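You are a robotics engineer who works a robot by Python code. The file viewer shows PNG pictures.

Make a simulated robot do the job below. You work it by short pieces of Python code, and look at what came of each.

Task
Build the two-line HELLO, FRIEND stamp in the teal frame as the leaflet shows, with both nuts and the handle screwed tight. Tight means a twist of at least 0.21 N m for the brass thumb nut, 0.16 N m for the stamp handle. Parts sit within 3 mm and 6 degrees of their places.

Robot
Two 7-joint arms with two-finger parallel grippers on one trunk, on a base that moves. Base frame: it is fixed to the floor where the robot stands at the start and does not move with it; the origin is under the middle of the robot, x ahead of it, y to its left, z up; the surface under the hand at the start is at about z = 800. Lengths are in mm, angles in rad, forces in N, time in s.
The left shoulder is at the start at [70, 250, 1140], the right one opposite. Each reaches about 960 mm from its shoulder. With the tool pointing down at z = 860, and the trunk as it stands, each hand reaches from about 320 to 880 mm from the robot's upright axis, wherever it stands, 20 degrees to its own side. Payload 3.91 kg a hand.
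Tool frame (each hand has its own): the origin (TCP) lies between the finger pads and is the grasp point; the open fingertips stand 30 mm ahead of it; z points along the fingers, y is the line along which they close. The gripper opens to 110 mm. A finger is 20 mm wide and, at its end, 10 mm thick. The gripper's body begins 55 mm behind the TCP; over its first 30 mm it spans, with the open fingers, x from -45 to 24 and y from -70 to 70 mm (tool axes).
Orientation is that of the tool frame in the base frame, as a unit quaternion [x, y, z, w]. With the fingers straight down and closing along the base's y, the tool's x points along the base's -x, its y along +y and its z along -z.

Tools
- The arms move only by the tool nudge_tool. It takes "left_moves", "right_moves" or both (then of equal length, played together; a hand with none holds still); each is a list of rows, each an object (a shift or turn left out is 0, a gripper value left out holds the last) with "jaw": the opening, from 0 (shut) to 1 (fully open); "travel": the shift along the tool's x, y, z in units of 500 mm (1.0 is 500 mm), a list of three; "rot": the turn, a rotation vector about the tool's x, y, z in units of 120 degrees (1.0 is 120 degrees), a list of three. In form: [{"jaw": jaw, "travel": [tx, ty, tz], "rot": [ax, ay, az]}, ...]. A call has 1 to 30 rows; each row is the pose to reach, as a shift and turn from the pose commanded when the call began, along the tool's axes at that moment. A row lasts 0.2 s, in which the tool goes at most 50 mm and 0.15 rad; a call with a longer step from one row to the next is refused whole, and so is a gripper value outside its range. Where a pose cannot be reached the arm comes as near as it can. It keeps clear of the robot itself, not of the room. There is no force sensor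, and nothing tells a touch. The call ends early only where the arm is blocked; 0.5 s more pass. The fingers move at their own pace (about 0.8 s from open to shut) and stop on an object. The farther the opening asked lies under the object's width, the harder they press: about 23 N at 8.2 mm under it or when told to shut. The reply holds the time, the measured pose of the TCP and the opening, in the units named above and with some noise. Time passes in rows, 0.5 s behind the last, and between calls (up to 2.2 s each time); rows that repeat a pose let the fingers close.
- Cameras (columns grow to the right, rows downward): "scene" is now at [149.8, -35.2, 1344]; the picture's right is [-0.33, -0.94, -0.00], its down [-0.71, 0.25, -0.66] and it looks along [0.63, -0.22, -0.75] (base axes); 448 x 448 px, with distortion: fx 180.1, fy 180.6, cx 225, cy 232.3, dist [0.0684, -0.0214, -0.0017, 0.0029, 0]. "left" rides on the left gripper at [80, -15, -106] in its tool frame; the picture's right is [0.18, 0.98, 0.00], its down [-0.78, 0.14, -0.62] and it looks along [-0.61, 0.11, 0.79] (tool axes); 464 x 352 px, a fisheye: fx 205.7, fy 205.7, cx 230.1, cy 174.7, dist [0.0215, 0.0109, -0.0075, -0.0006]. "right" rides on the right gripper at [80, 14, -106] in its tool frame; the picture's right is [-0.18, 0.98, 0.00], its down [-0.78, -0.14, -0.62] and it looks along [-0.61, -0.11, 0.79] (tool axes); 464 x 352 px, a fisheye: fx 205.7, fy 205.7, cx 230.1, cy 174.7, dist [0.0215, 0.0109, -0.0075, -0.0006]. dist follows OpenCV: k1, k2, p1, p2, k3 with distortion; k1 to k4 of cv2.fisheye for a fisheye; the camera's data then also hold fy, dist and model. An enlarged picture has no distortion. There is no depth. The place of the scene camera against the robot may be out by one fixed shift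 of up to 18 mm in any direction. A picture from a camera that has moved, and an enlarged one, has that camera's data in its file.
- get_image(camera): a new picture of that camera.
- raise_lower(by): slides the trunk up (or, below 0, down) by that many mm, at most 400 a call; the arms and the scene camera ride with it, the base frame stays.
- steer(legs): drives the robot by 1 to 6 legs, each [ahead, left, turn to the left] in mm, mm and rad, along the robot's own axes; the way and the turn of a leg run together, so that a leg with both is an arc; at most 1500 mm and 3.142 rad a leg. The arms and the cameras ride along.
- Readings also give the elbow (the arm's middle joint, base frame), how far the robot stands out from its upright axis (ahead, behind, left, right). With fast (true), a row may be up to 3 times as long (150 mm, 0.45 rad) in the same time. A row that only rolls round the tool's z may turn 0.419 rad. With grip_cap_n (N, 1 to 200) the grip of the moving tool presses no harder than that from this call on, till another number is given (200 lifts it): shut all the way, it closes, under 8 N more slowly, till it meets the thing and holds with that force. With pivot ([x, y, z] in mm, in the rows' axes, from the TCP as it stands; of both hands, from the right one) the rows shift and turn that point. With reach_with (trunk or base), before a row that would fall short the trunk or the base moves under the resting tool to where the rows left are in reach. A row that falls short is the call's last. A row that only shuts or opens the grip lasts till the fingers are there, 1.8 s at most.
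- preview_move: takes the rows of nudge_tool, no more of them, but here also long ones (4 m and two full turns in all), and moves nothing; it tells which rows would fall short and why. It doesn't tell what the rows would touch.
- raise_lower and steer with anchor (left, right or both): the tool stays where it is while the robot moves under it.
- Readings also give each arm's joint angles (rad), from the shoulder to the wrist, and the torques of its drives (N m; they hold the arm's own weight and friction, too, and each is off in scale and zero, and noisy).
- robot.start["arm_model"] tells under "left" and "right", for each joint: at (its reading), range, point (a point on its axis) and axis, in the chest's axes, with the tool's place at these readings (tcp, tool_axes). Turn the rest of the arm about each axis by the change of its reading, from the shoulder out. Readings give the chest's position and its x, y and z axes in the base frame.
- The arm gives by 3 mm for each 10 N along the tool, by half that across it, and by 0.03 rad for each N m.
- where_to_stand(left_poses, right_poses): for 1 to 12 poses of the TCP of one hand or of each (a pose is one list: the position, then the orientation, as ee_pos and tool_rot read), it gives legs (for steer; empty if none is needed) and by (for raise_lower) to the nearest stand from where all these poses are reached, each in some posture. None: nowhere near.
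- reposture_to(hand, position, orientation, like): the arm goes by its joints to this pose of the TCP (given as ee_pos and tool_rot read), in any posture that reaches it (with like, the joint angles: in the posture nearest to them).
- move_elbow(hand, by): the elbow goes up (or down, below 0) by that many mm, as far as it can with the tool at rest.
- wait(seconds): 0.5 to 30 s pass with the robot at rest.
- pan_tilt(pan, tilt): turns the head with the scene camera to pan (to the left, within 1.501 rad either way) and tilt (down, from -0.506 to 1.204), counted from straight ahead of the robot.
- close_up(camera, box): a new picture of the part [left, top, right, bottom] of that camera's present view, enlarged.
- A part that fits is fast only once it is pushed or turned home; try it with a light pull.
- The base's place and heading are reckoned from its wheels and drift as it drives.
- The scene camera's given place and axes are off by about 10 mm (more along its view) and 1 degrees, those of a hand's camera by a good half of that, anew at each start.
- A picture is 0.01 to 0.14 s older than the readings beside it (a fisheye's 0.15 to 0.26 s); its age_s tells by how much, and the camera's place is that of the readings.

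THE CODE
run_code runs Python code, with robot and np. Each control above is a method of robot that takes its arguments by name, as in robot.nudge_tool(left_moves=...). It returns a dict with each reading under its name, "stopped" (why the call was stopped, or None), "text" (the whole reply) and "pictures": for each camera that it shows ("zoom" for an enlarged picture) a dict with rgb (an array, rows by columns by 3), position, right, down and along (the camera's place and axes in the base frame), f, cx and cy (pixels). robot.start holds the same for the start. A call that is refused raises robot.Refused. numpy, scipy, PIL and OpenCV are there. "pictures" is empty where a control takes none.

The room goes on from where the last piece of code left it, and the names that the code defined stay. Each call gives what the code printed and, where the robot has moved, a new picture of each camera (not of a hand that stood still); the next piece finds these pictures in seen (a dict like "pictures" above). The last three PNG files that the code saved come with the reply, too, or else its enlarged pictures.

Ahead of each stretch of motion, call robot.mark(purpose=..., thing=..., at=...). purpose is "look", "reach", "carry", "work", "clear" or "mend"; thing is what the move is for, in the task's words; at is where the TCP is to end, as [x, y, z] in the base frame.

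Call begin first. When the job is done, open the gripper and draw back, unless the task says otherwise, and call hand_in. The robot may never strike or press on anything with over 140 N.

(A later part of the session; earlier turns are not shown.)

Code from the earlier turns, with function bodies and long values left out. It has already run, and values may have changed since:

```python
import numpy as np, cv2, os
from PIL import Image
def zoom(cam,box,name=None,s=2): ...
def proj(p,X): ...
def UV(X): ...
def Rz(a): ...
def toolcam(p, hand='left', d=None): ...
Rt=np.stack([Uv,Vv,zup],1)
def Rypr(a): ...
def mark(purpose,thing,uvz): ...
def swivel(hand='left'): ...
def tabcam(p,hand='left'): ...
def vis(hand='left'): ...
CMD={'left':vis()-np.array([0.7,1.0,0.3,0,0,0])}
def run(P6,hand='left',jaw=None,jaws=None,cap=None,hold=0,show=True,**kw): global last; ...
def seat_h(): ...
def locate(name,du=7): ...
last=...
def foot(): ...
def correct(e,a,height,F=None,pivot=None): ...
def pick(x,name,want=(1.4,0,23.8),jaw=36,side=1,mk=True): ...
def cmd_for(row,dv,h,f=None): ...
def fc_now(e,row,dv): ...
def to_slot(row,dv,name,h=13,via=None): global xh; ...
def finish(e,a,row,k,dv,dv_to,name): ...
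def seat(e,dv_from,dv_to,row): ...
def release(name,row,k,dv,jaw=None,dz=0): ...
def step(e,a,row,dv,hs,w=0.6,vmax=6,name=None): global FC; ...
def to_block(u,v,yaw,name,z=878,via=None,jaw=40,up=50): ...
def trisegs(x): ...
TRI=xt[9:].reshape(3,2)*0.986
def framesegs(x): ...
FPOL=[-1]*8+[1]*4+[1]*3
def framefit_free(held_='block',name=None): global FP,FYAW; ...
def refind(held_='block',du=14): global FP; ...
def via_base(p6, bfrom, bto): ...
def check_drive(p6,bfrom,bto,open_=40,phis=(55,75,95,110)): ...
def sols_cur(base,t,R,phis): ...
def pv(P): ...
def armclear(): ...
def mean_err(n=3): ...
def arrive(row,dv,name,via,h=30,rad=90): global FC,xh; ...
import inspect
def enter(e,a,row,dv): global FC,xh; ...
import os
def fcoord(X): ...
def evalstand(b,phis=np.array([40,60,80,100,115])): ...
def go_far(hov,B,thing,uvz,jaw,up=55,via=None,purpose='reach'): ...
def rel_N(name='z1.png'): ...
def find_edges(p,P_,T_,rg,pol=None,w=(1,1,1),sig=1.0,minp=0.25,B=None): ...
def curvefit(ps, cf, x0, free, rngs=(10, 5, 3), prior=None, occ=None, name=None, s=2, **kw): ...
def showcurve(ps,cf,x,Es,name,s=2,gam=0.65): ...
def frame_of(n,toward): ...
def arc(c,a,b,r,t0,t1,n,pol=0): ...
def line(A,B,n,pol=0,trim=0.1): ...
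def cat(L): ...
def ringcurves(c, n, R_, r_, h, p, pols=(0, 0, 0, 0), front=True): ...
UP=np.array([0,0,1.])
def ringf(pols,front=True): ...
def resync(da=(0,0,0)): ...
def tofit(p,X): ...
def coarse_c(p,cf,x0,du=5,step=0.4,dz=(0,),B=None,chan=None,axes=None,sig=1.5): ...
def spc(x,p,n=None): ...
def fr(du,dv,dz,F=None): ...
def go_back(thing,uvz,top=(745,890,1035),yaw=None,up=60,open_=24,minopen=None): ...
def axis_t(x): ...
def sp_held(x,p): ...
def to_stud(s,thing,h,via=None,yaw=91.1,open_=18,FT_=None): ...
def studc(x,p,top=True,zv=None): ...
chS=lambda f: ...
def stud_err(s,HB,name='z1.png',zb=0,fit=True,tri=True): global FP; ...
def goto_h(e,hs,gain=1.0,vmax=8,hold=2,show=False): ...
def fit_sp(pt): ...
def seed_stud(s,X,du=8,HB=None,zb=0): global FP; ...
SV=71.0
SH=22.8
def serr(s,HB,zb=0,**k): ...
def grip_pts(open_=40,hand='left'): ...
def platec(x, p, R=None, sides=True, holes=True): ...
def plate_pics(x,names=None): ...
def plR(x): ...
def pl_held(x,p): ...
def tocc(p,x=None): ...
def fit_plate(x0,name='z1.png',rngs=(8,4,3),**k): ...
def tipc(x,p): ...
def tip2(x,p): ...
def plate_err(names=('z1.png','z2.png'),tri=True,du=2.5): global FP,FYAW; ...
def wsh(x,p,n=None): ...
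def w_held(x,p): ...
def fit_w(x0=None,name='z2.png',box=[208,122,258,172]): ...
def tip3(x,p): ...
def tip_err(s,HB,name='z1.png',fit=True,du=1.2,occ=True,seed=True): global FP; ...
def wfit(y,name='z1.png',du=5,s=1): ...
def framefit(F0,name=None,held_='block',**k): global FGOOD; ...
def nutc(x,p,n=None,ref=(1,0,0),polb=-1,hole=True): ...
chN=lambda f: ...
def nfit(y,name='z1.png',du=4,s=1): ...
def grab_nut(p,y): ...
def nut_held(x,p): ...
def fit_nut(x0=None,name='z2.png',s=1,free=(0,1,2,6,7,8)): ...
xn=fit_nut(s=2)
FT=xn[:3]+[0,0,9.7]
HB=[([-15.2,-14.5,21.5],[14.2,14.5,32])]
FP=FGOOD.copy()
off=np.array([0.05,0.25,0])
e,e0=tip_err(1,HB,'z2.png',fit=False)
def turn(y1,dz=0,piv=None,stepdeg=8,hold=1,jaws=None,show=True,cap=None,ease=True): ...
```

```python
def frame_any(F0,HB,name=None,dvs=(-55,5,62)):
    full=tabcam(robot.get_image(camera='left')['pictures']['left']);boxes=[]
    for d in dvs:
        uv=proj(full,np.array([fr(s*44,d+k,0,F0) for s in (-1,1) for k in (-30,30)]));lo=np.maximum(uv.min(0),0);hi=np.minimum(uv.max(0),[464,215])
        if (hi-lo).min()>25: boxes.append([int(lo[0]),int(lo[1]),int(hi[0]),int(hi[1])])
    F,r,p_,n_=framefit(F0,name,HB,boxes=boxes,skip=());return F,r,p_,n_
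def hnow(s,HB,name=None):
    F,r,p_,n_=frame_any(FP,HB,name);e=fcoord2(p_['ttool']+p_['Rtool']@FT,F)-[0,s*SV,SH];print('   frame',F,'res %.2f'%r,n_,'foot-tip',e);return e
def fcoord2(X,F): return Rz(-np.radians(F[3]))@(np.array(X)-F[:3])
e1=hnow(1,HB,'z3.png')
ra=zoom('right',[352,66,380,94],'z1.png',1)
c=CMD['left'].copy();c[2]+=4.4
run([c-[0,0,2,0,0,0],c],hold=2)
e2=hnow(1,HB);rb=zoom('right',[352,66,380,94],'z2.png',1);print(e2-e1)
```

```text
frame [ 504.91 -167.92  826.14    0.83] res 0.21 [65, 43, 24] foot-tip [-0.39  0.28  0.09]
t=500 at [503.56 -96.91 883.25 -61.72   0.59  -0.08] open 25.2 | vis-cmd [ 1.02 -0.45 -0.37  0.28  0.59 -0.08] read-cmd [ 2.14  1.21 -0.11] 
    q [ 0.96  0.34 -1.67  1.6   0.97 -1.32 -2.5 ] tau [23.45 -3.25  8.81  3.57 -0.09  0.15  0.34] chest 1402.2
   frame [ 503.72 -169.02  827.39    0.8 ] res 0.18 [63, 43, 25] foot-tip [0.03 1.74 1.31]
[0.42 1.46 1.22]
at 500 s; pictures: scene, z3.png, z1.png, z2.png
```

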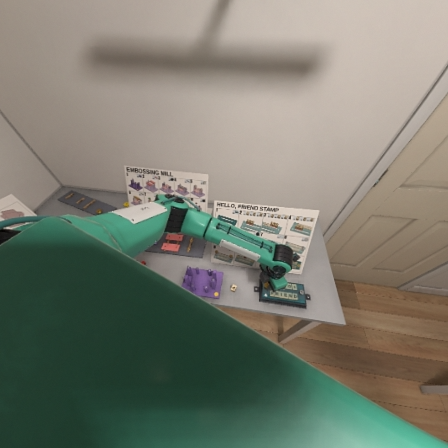

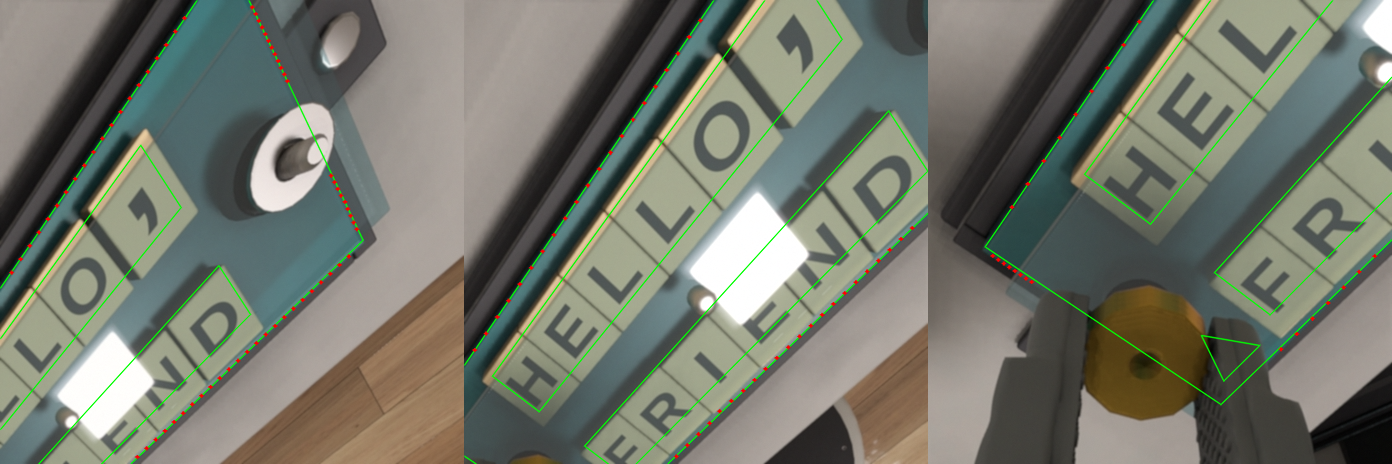

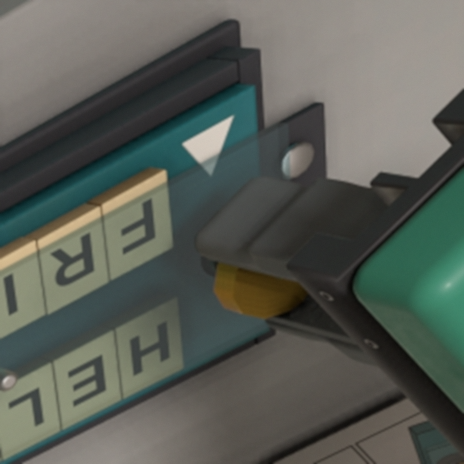

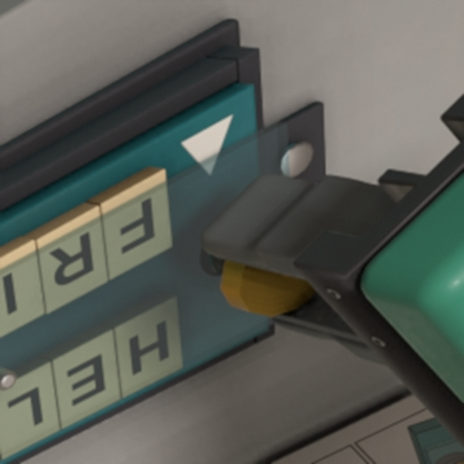

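```python
import json
def rcam(p):
    o=dict(p)
    o['position']=Rt.T@np.array(p['position'])
    for k in('right','down','along'):o[k]=Rt.T@np.array(p[k])
    return o
fs=sorted([f for f in os.listdir('pics') if f.endswith('zoom.json')],key=lambda f:int(f.split('_')[0]))[-40:]
def loadp(f):
    j=json.load(open('pics/'+f));j['rgb']=np.array(Image.open('pics/'+f[:-4]+'png').convert('RGB'));return j
for f in fs:
    j=json.load(open('pics/'+f))
    if j['position'][2]>1300: print(f,{k:j[k] for k in j if k in('position','f','cx','cy')})
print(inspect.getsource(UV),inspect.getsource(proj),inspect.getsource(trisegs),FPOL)
```

```text
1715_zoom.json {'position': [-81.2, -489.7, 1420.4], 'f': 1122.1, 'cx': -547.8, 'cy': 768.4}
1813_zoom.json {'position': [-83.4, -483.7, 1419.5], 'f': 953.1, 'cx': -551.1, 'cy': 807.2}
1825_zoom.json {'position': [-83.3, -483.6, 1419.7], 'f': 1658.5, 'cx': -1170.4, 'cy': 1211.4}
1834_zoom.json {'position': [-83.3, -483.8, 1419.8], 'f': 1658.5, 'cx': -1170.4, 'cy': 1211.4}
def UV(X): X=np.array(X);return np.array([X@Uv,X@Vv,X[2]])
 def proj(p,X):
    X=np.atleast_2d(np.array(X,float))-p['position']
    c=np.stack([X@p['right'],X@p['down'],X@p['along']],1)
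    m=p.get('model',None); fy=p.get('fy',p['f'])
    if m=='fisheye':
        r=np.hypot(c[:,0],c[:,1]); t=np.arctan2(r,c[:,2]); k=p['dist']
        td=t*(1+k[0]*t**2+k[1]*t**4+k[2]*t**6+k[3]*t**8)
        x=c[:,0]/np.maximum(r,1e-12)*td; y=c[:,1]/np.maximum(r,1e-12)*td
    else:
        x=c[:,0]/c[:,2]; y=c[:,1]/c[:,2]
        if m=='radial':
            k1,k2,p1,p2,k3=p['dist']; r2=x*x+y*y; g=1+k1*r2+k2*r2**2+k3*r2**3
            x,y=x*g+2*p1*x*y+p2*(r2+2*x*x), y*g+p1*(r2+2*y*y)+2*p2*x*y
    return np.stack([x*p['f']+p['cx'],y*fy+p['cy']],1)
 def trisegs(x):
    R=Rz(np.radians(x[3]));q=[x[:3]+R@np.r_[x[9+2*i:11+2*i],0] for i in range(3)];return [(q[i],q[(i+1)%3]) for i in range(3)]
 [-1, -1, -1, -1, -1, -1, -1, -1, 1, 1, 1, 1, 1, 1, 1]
at 500 s; pictures: none, as the robot has not moved
```

```python
def loadp(f):
    j=json.load(open('pics/'+f));j={k:(np.array(v) if isinstance(v,list) else v) for k,v in j.items()};j['rgb']=np.array(Image.open('pics/'+f[:-4]+'png').convert('RGB'));return j
def rframe(x,p):
    R=Rz(np.radians(x[3]));f=lambda *a:x[:3]+R@np.array(a,float);T=[np.r_[t,0] for t in TRI]
    L=[line(f(*T[i]),f(*T[(i+1)%3]),10,1,.15) for i in range(3)]
    L+=[line(f(-37.9,10,0),f(-37.9,82,0),24,1,.02),line(f(-37.9,84,0),f(-20,84,0),6,1)]
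    return cat(L)
def rfit(p,F0=None,name=None):
    F0=np.r_[FP[:2],827.3,1.0] if F0 is None else F0
    cf=lambda x,p:(lambda c:(c[0],c[1],c[2]*0))(rframe(x,p))
    x=coarse_c(p,cf,F0,du=22,step=.7);x=coarse_c(p,cf,x,du=1.5,step=.15)
    x,r,n=curvefit(p,cf,x,(0,1,3),rngs=(4,3,2),name=name,s=1);return x,r
def rnut(x,p):
    c=x[:3];a,b,n=frame_of(UP,p['position']-c);R_=14.3
    return cat([arc(c,a,b,R_,-60,60,40,-1),arc(c+n*9.4,a,b,R_,-50,50,20,0)])
RP=[rcam(loadp(f)) for f in ('1813_zoom.json','1825_zoom.json','1834_zoom.json')]
for i,q in enumerate(RP):
    F,r=rfit(q,name='z%d.png'%(i+1));X=fr(0,SV,SH-0.5,F);cam=q['position']-X;az=np.array([-cam[1],cam[0],0]);az/=np.linalg.norm(az)
    cf=lambda x,p:rnut(X+az*x[0]+UP*x[1],p)
    y,r2,n=curvefit(q,cf,[0,0.],(0,1),rngs=(7,4,3),w=(1,.3,-1.3),name='z%d.png'%(i+1),s=2)
    print(F,r,'nut side %.2f height %.2f'%(y[0],y[1]-0.5-0.3),r2,n,az,np.degrees(np.arctan2(cam[2],np.hypot(*cam[:2]))))
```

```text
[ 508.57 -173.39  827.3    -0.28] 0.3894970171721083 nut side -1.59 height -1.97 1.2438164374557639 [60] [ 0.76 -0.65  0.  ] 52.50731257786358
[ 509.54 -172.74  827.3     0.67] 0.4549547082698344 nut side -0.00 height 0.57 1.7158236706341257 [59] [ 0.76 -0.65  0.  ] 52.502106378216055
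[ 509.45 -173.05  827.3     0.69] 0.4213452051222847 nut side 0.29 height 0.34 1.604905435746106 [56] [ 0.76 -0.65  0.  ] 52.52374180584891
at 500 s; pictures: z1.png, z2.png, z3.png
```

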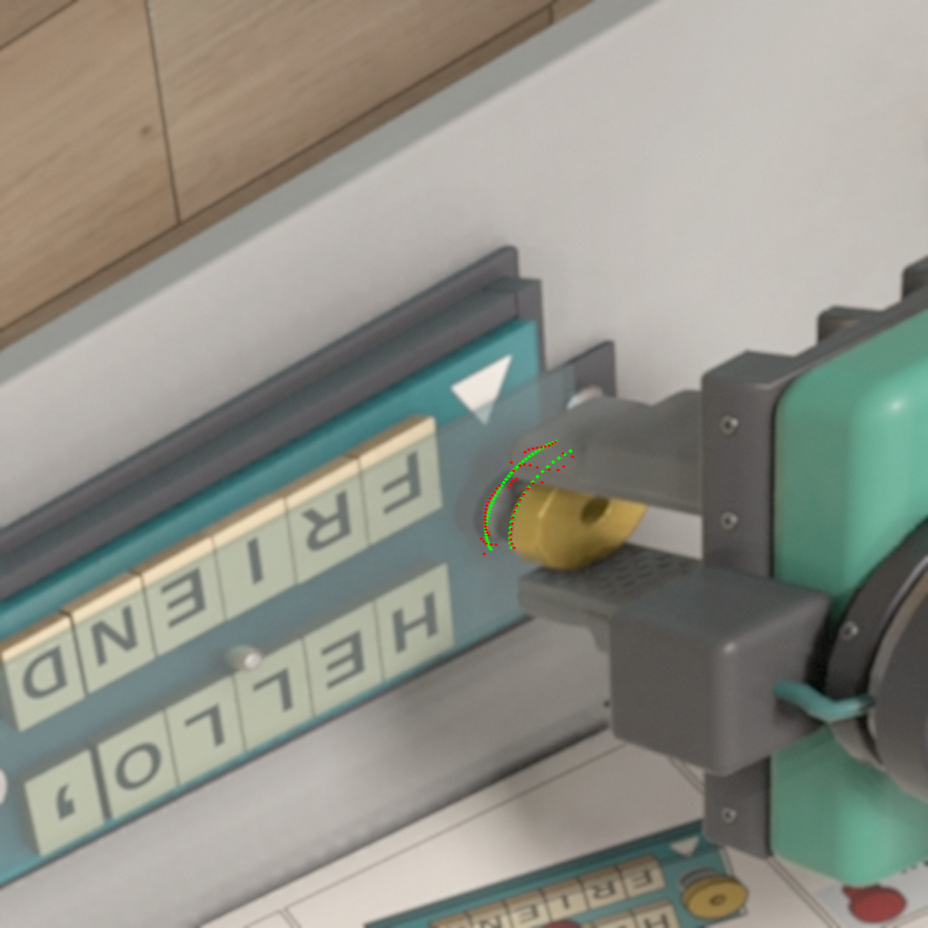

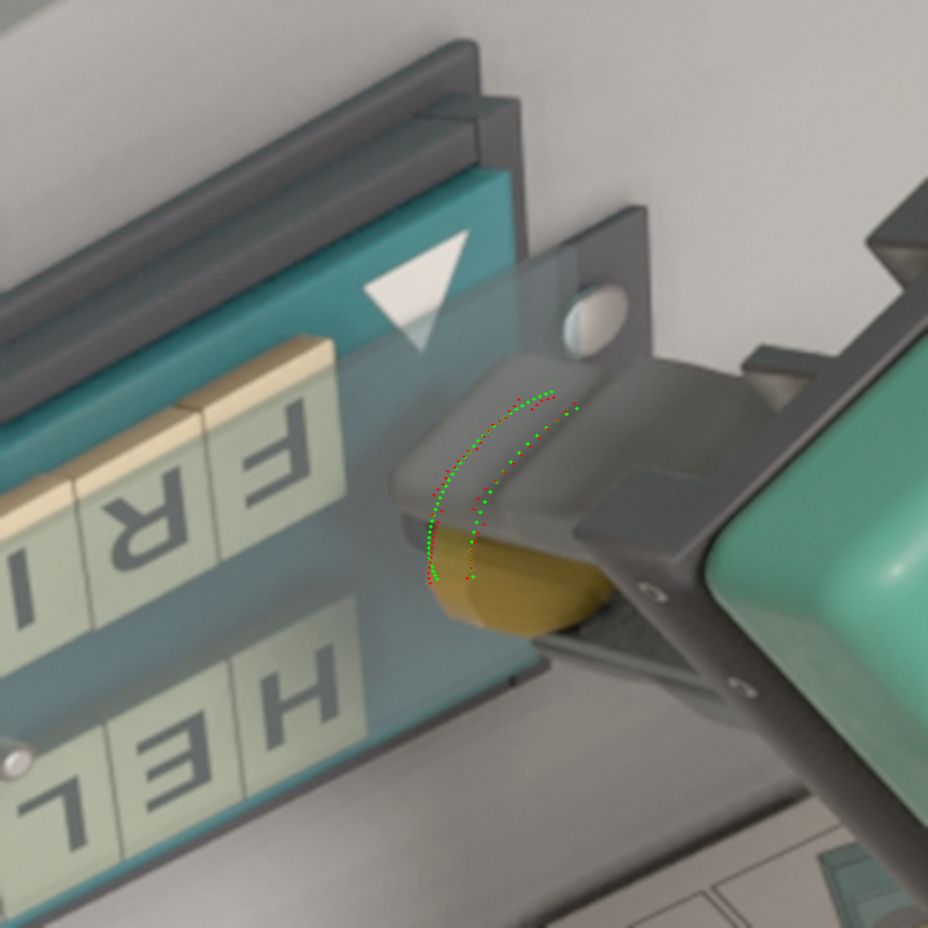

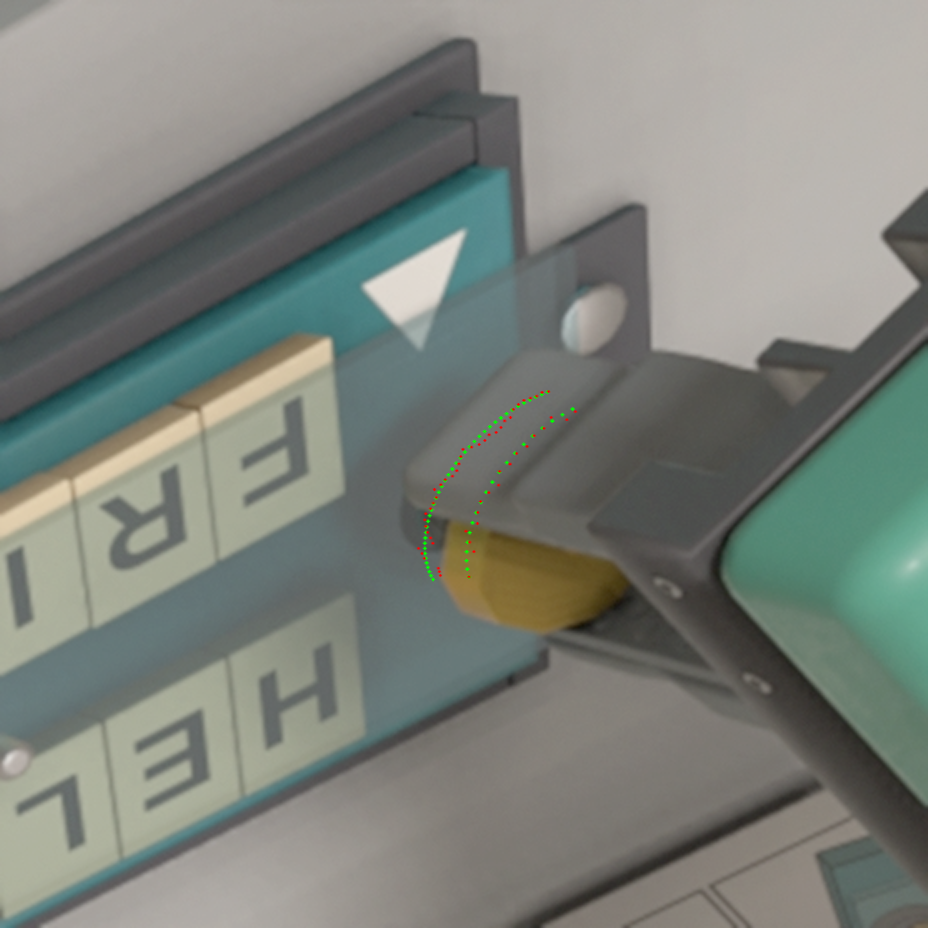

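```python
zoom('scene',[208,225,288,280],'z1.png',2)
zoom('left',[0,110,130,240],'z2.png',2)
zoom('right',[345,100,445,180],'z3.png',2)
```

```text
at 500 s; pictures: z1.png, z2.png, z3.png
```

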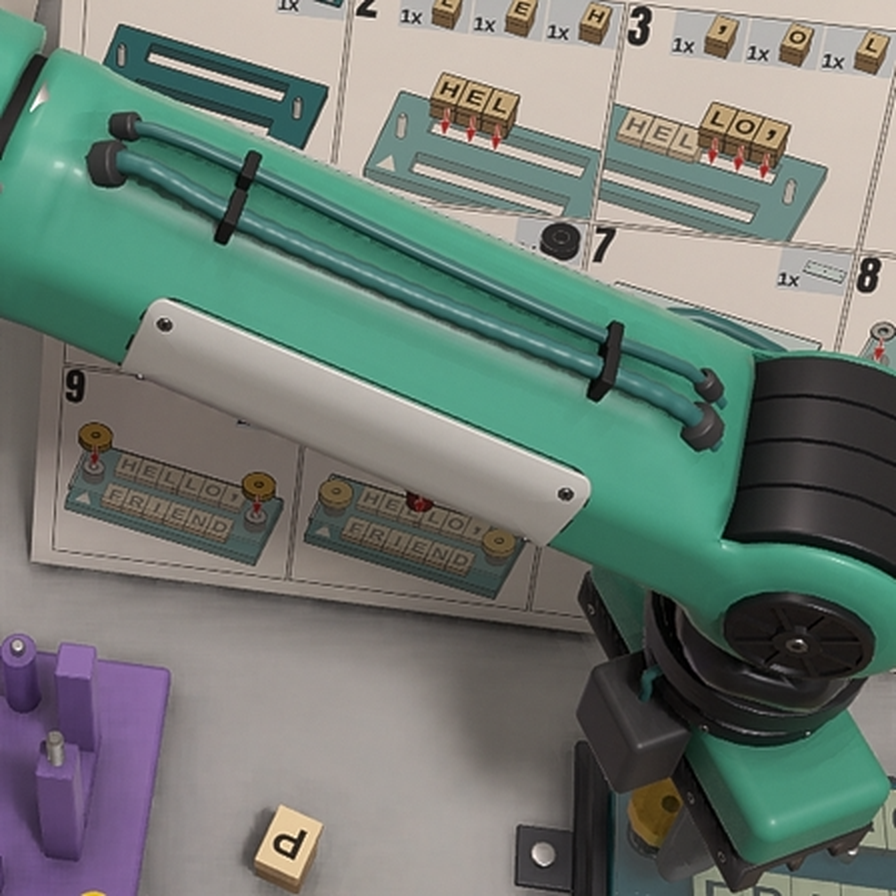

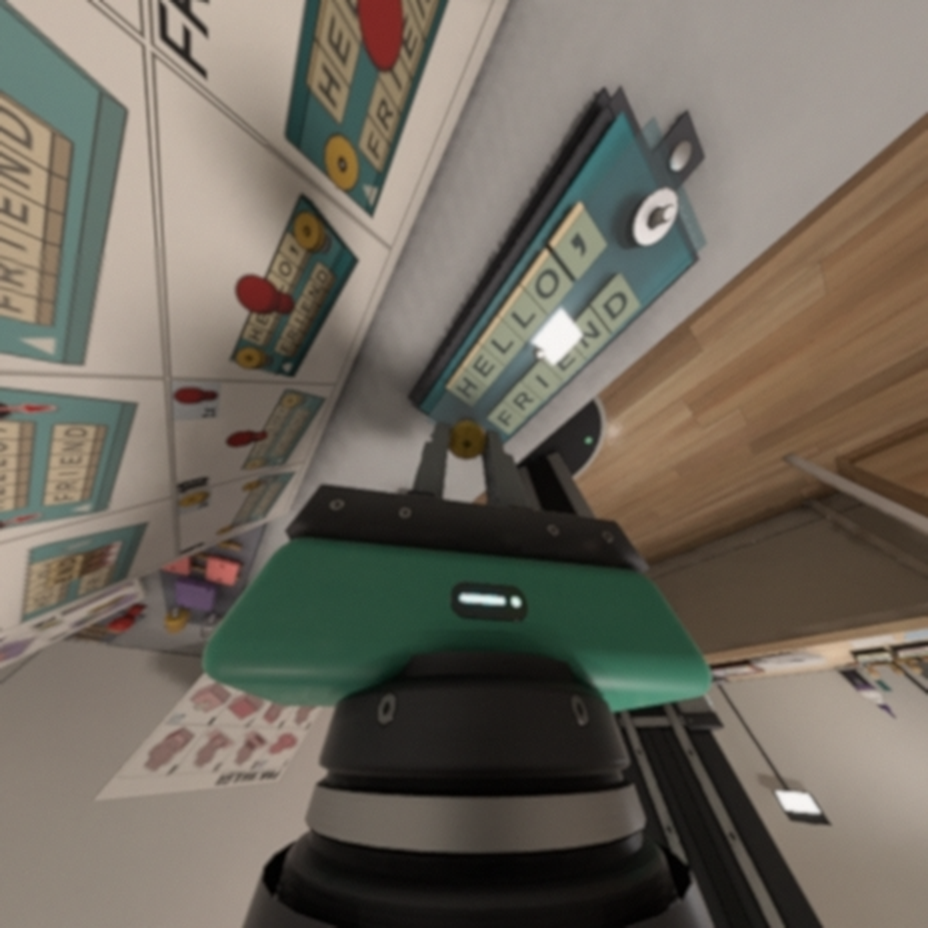

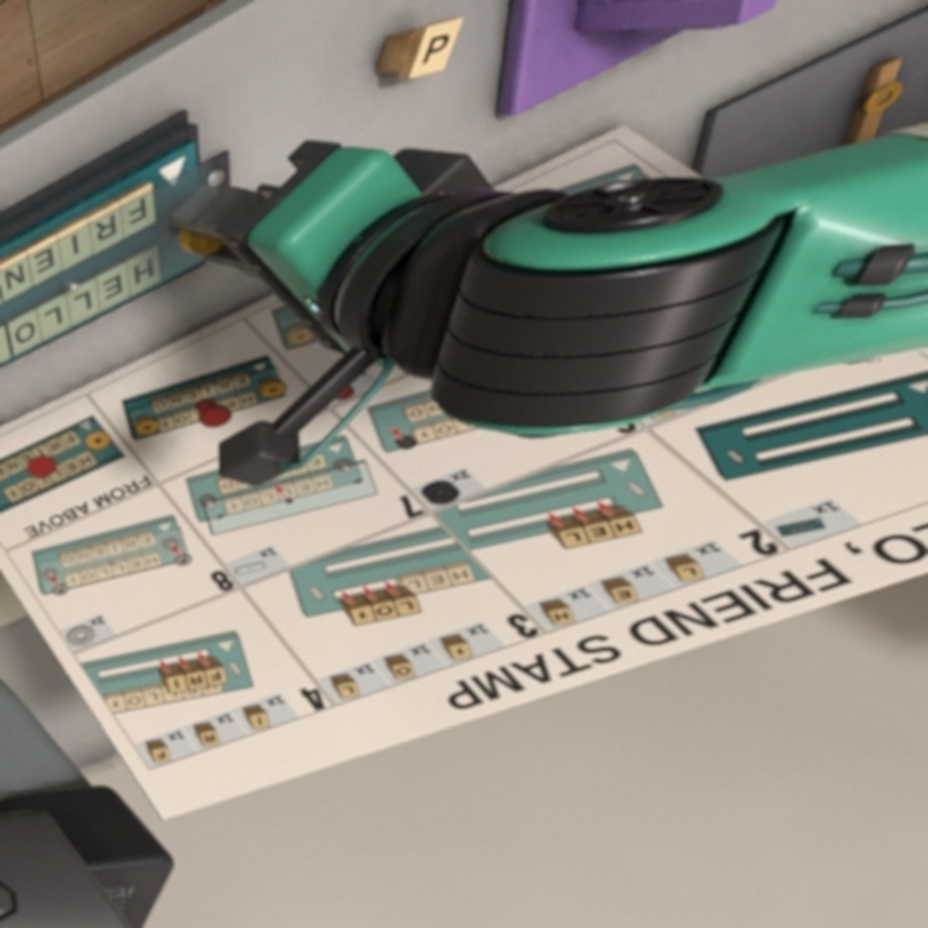

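```python
c=CMD['left'].copy()
run([c+[-0.15,-1.1,0,0,0,0],c+[-0.15,-1.1,-1.8,0,0,0],c+[-0.15,-1.1,-3.9,0,0,0]],hold=2)
e3=hnow(1,HB)
```

```text
t=501 at [502.74 -98.61 880.61 -61.63   0.55  -0.1 ] open 25.2 | vis-cmd [ 0.35 -1.05  0.89  0.37  0.55 -0.1 ] read-cmd [1.98 0.56 3.59] 
    q [ 0.96  0.33 -1.67  1.59  0.97 -1.32 -2.5 ] tau [21.7  -2.87  8.84  2.6  -0.38  0.26  0.45] chest 1402.2
   frame [ 504.2  -168.92  825.92    0.9 ] res 0.24 [64, 43, 25] foot-tip [-1.17 -0.07  0.14]
at 501 s; pictures: scene, 1844_zoom.png, 1845_zoom.png, 1846_zoom.png
```

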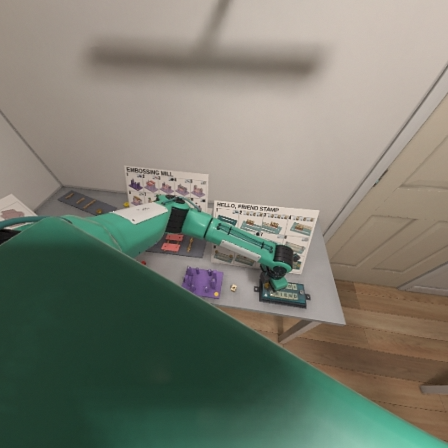

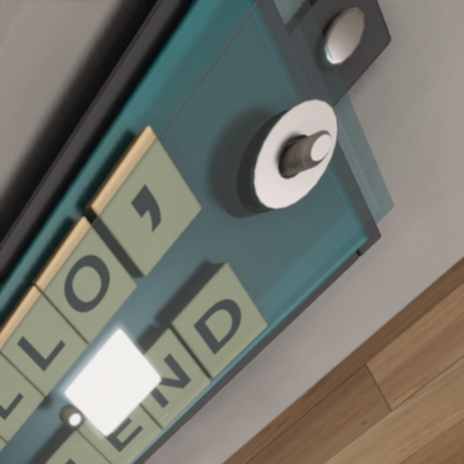

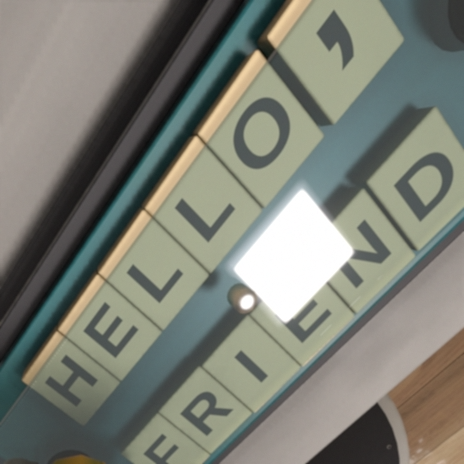

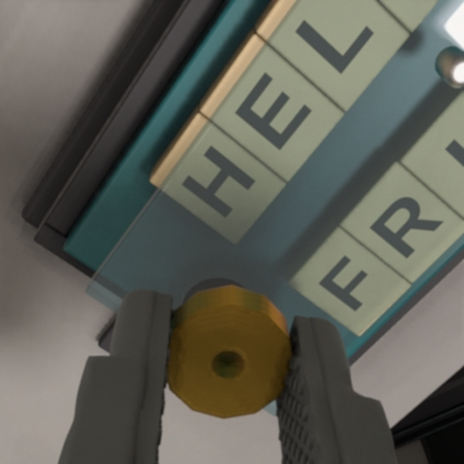

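```python
CMD['left'][0]+=0.0
c=CMD['left'].copy();run([c+[0.6,0,0.6,0,0,0]],show=False)
turn(90.8,piv=[FT[0],FT[1],0],hold=2)
e,e0=tip_err(1,HB,'z2.png',fit=False);print(e+off);xn2=fit_nut(np.r_[xn[:6],-8,0,0],'z1.png')
```

```text
t=506 at [504.84 -95.48 881.75  91.02  -0.27   0.32] open 25.2 | vis-cmd [ 2.87  1.12  1.43  0.22 -0.27  0.32] read-cmd [2.01 0.94 0.39] 
    q [ 0.55  0.26 -1.11  1.59  0.6  -1.62 -0.14] tau [16.85 -2.58  6.19  4.84 -0.34  0.29  0.45] chest 1402.2
   coarse frame [ 505.57 -166.05  827.5     0.97]
   frame [ 505.49 -165.72  827.95    0.93] res 0.07 [117, 9] | foot-tip by frame [ 0.69 -1.22 -0.76] tool [91.02 -0.27  0.32]
[ 0.74 -0.97 -0.76]
   held nut [-0.56  0.31 22.13 -8.28  0.36 -0.5 ] res 0.42 [79]
at 506 s; pictures: scene, left, z2.png, z1.png
```

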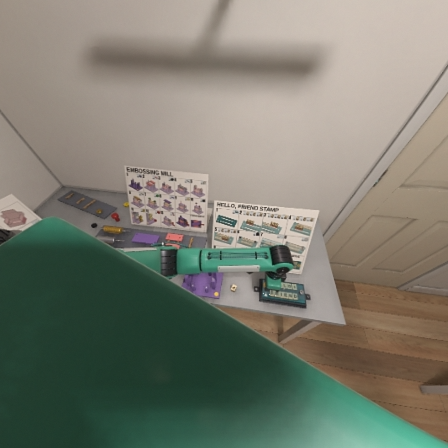

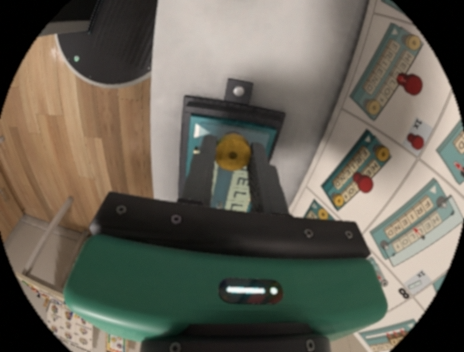

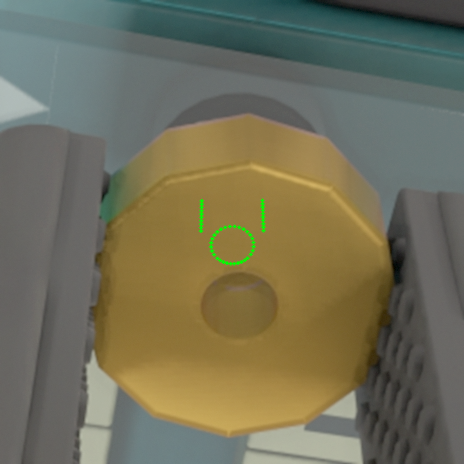

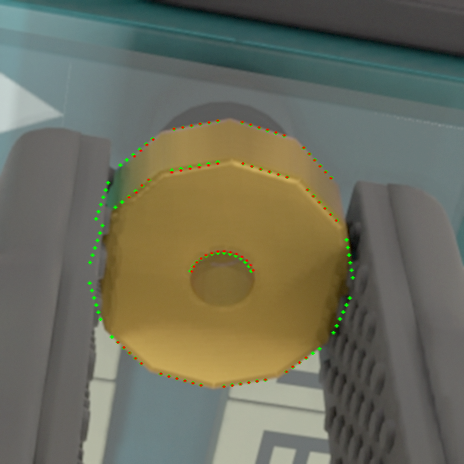

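```python
c=CMD['left'].copy();run([c+[-0.3,0.4,0.9,0,0,0],c+[-0.65,0.85,0.9,0,0,0],c+[-0.65,0.85,0.2,0,0,0]],hold=1,show=False)
e,e0=tip_err(1,HB,None or 'z2.png',fit=False);print(e+off)
turn(250,piv=[FT[0],FT[1],0],hold=2)
e4=hnow(1,HB,'z3.png');xn2=fit_nut(np.r_[xn[:6],-8,0,0],'z1.png')
```

```text
coarse frame [ 505.49 -165.72  827.5     0.97]
   frame [ 505.42 -165.5   828.05    0.88] res 0.09 [114, 7] | foot-tip by frame [ 0.9  -1.04 -0.79] tool [91.   -0.21  0.31]
[ 0.95 -0.79 -0.79]
t=512 at [502.57 -95.92 878.97 250.58   0.3   -0.19] open 25.2 | vis-cmd [ 0.7   1.14 -1.54  0.58  0.3  -0.19] read-cmd [ 2.11  1.4  -0.21] 
    q [ 0.14 -0.15 -0.46  1.59 -0.08 -1.78  2.04] tau [ 13.32 -10.05  -1.46   8.18   0.18   0.09   0.43] chest 1402.1
   frame [ 504.13 -167.17  826.67    1.57] res 0.14 [46, 39, 142] foot-tip [ 0.21  1.16 -2.25]
   held nut [-0.92  0.6  22.92 -8.48 -0.59  0.04] res 0.47 [81]
at 512 s; pictures: scene, left, z2.png, z3.png, z1.png
```

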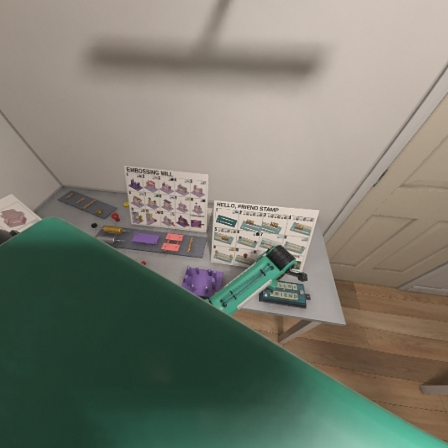

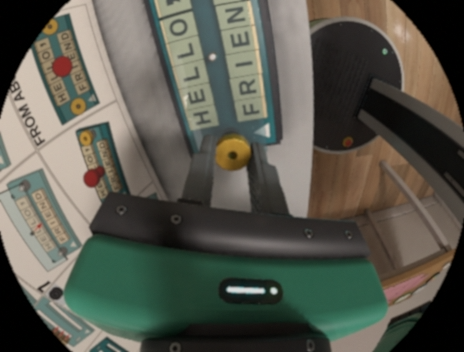

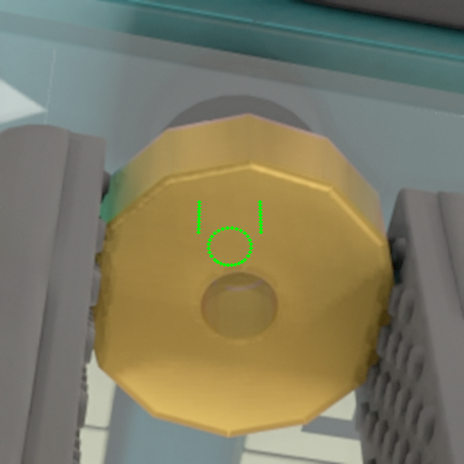

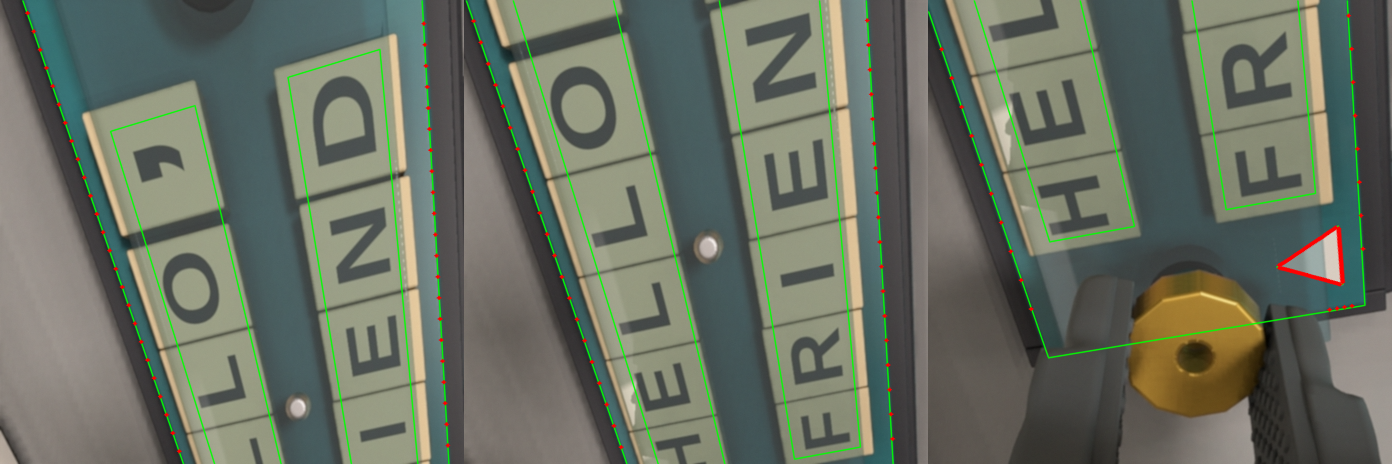

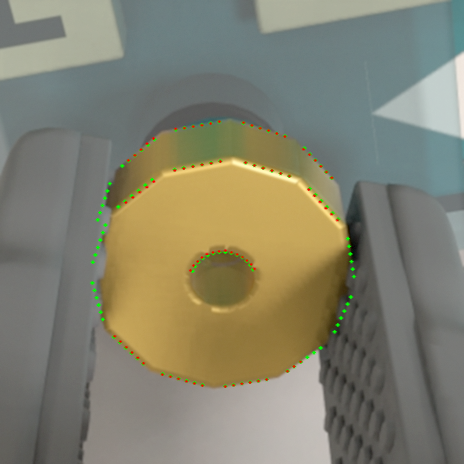

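```python
print(armclear(),swivel())
c=CMD['left'].copy();run([c+[0,-0.3,-1.0,0,0,0],c+[0,-0.5,-2.0,0,0,0]],hold=1)
e5=hnow(1,HB)
turn(90.8,dz=-0.4,piv=[FT[0],FT[1],0],hold=2)
e,e0=tip_err(1,HB,'z2.png',fit=False);print(e+off);xn2=fit_nut(np.r_[xn[:6],-8,0,0],'z1.png')
```

```text
((np.float64(110.81243088316488), 'purple'), (np.float64(89.14898457776715), 'hello')) 179.0
t=513 at [504.4  -95.51 877.41 250.46   0.45  -0.32] open 25.3 | vis-cmd [ 2.53  2.05 -1.1   0.46  0.45 -0.32] read-cmd [ 1.64  2.68 -0.91] 
    q [ 0.14 -0.15 -0.46  1.58 -0.08 -1.78  2.04] tau [ 14.02 -12.98  -1.18   7.47   0.82   0.92   0.48] chest 1401.7
   frame [ 505.17 -167.12  826.15    0.91] res 0.11 [45, 38, 141] foot-tip [ 0.14  1.61 -3.28]
t=518 at [503.64 -98.17 876.1   90.95  -0.06   0.09] open 25.3 | vis-cmd [ 2.33 -1.92 -2.02  0.15 -0.06  0.09] read-cmd [ 1.56  0.39 -1.21] 
    q [ 0.55  0.27 -1.13  1.59  0.6  -1.6  -0.13] tau [17.77 -1.97  6.48  6.23  0.18 -0.83  0.4 ] chest 1400.7
   coarse frame [ 504.42 -167.    827.5     0.97]
   frame [ 504.47 -166.99  827.13    0.83] res 0.11 [111, 7] | foot-tip by frame [ 0.51 -2.75 -5.59] tool [90.95 -0.06  0.09]
[ 0.56 -2.5  -5.59]
   held nut [-0.74  0.34 21.9  -8.08  1.47 -0.02] res 0.40 [79]
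at 518 s; pictures: scene, left, z2.png, z1.png
```

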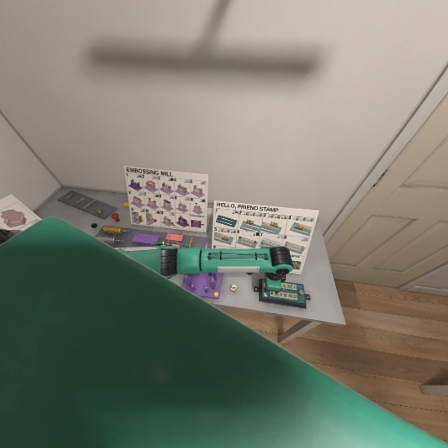

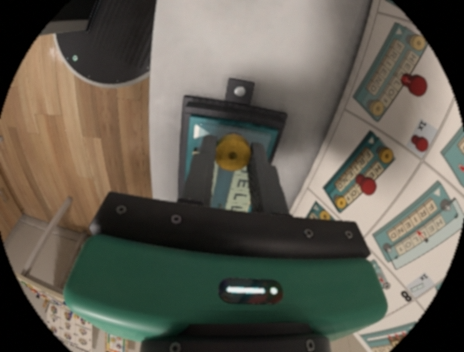

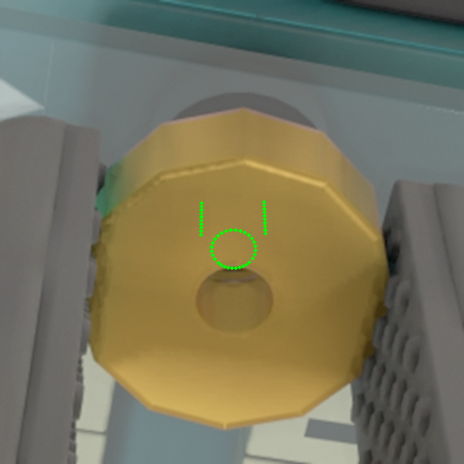

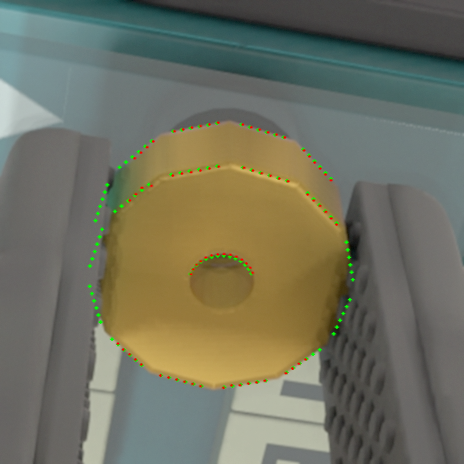

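```python
NA=13.52
xn=np.array([2.15,-0.13,17.7,NA,3.35,9.04,-8,0,0]);FT=np.array([2.15,-0.13,32.4]);HB=[([-12,-14,17],[16.3,14,27.5]),([-8,-10,27],[12,10,32.5])]
e,e0=tip_err(1,HB,'z2.png',fit=False);print(e+off)
c=CMD['left'].copy()
run([c+[0,-1.0,-0.3,0,0,0],c+[0,-1.8,-1.3,0,0,0],c+[0,-1.8,-2.5,0,0,0]],hold=2)
e,e0=tip_err(1,HB,'z2.png',fit=False);print(e+off);xn2=fit_nut(xn,'z1.png')
zoom('right',[352,66,380,94],'z3.png',2)
```

```text
coarse frame [ 504.47 -166.99  827.5     0.97]
   frame [ 504.47 -166.99  827.13    0.83] res 0.12 [111, 7] | foot-tip by frame [-0.02  0.01 -6.23] tool [90.95 -0.06  0.09]
[ 0.03  0.26 -6.23]
t=519 at [504.79 -98.74 876.38  91.12  -0.16  -0.  ] open 25.3 | vis-cmd [ 3.47 -0.69  0.76  0.32 -0.16 -0.  ] read-cmd [1.56 2.19 1.29] 
    q [ 0.55  0.27 -1.13  1.58  0.6  -1.6  -0.13] tau [17.17 -2.97  6.63  5.41 -0.25  0.06  0.37] chest 1402.1
   coarse frame [ 505.97 -167.49  827.5     0.97]
   frame [ 505.71 -167.49  827.57    0.82] res 0.12 [111, 7] | foot-tip by frame [-0.08 -0.   -6.39] tool [91.12 -0.16 -0.  ]
[-0.03  0.25 -6.39]
   held nut [ 1.87 -0.14 17.88 -8.15  0.16  0.02] res 0.27 [82]
at 519 s; pictures: scene, z2.png, z1.png, z3.png
```

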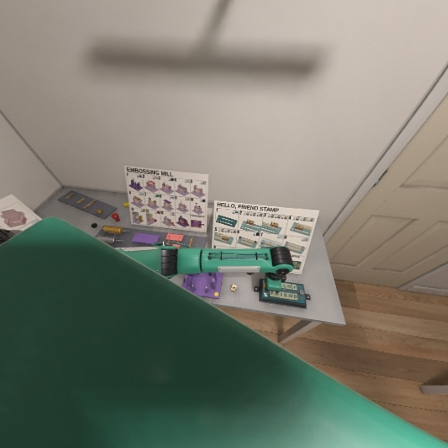

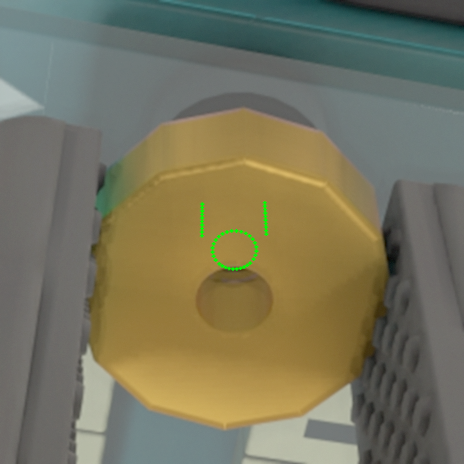

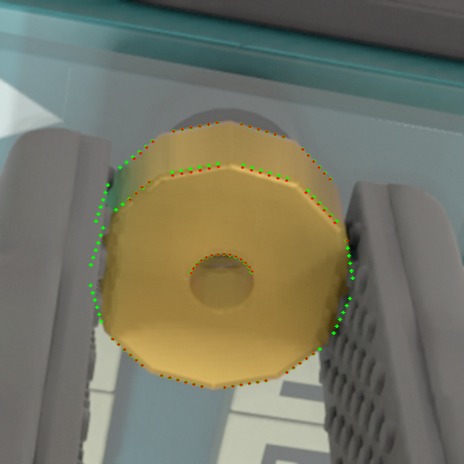

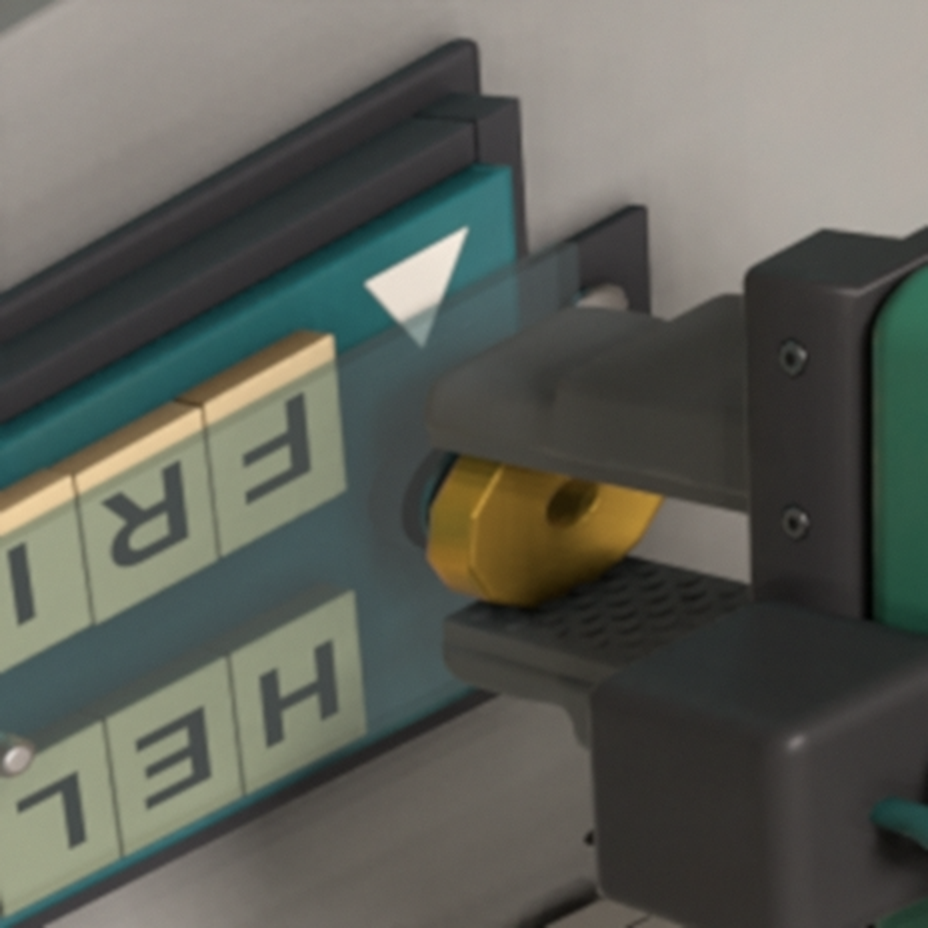

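```python
def tq(): return last['left_joint torques'][6]
turn(15,dz=0.4,piv=[FT[0],FT[1],0],hold=2);xn2=fit_nut(xn,'z1.png');print('tau7',tq())
if tq()>0.2 and abs(xn2[6]-xn[6])<2:
    turn(-62,dz=-0.3,piv=[FT[0],FT[1],0],hold=2);xn2=fit_nut(xn,'z2.png');print('tau7',tq())
    e6=hnow(1,HB,'z3.png')
```

```text
t=522 at [502.29 -99.19 876.59  15.12  -0.05   0.16] open 25.3 | vis-cmd [ 3.18 -2.6   0.57  0.12 -0.05  0.16] read-cmd [ 1.77 -0.29  0.59] 
    q [ 0.76  0.33 -1.43  1.59  0.8  -1.45 -1.28] tau [18.54 -2.26  6.35  5.24  0.43 -0.05  0.41] chest 1402.4
   held nut [ 0.79  0.1  19.87 -8.31  1.96  0.2 ] res 0.27 [84]
tau7 0.41
t=524 at [502.   -94.18 876.12 -62.    -0.03   0.19] open 25.3 | vis-cmd [ 1.97 -0.12  0.4  -0.   -0.03  0.19] read-cmd [2.03 1.1  0.49] 
    q [ 0.96  0.34 -1.69  1.59  0.96 -1.29 -2.49] tau [18.29 -3.07  5.91  3.46  0.59 -0.19  0.46] chest 1402.4
   held nut [ 1.29  0.02 18.91 -7.77 -1.06 -0.01] res 0.33 [82]
tau7 0.46
   frame [ 504.29 -169.34  827.47    0.8 ] res 0.23 [49, 42, 25] foot-tip [-0.03  2.37 -6.55]
at 524 s; pictures: scene, left, z1.png, z2.png, z3.png
```

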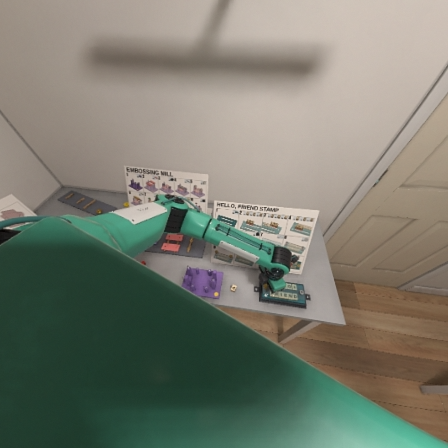

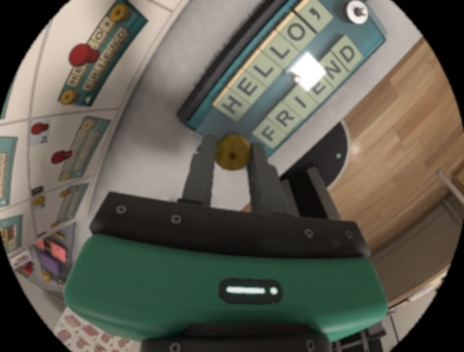

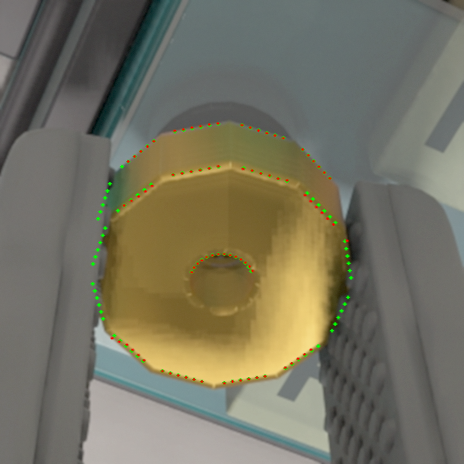

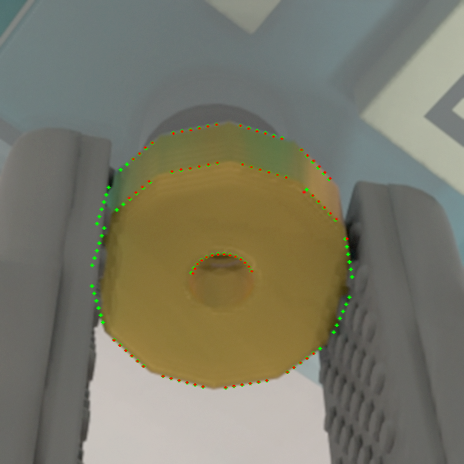

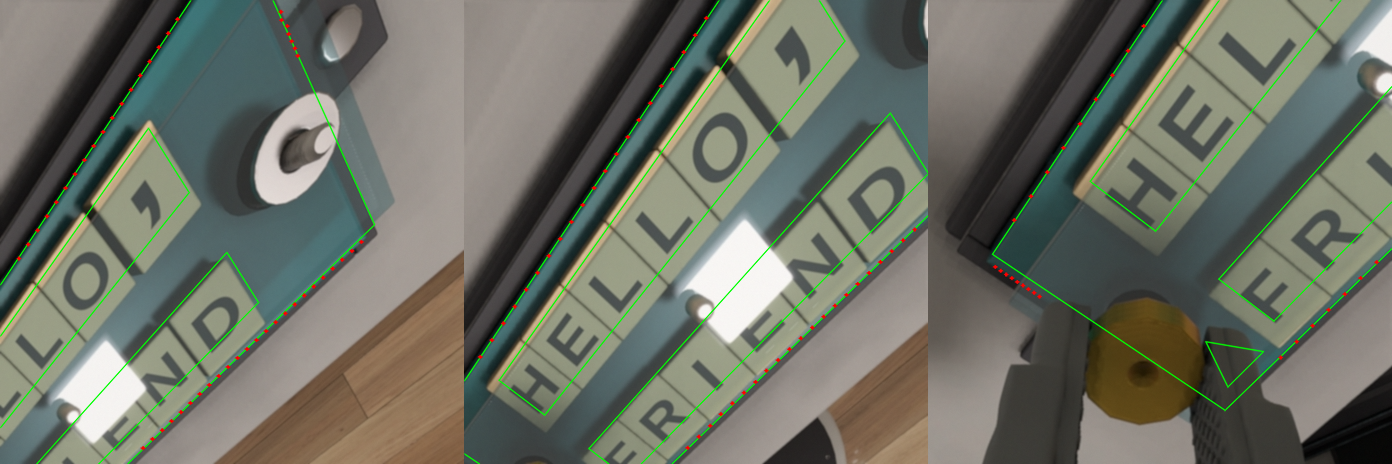

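```python
def roll_rows(c,y1,stepdeg=23):
    L=abs(y1-c[3]);n=1
    while True:
        k=np.arange(n);v=np.minimum(1,np.minimum(k+1,n-k)*0.5)
        if v.sum()*stepdeg>=L:break
        n+=1
    return [np.r_[c[:3],c[3]+(y1-c[3])*s,0,0] for s in np.cumsum(v)/v.sum()]
def wind_back(y1,centre=None,jaw=35):
    c=CMD['left'].copy();P=[c];J=[jaw]
    if centre is not None: c=np.r_[centre,c[3],0,0];P.append(c);J.append(None)
    R_=roll_rows(c,y1);run(np.array(P+R_),jaws=J+[None]*len(R_),hold=1,show=False)
c=CMD['left'];SC=c[:3]+Rypr(c[3:])@np.array([FT[0],FT[1],0]);SC[2]=c[2]+0.3;print(SC)
wind_back(200,SC)
print(last['left_joint angles'],last['left_joint torques'],last['left_opening'],armclear(),swivel(),vis()-CMD['left'])
xo=fit_nut(np.r_[0,0,18.5,NA,3.35,9.04,0,0,0] if False else coarse_c(toolcam(zoom('left',[202,118,266,182])),nut_held,[0,0,18.2,NA,3.35,9.04,0,0,0],du=3,step=.25,chan=chN),'z1.png',s=2)
FT0=FT.copy();FT=xo[:3]+[0,0,14.7];e7=hnow(1,None,'z3.png')
```

```text
[501.16 -95.9  876.01]
[0.25, 0.037, -0.681, 1.585, 0.19, -1.756, 1.401] [16.18, -6.2, 2.9, 8.58, -0.19, 0.26, 0.34] 35.1 ((np.float64(90.53900958843569), 'purple'), (np.float64(97.95139166513549), 'hello')) 166.0 [ 1.23 -0.04 -1.61  0.39 -0.24 -0.15]
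   held nut [-0.57 -1.32 16.74 -0.17 -0.09 -0.04] res 0.24 [116]
   frame [ 504.13 -168.    828.14    0.89] res 0.15 [55, 21, 156] foot-tip [ 0.2   0.06 -7.99]
at 528 s; pictures: scene, left, z1.png, z3.png
```

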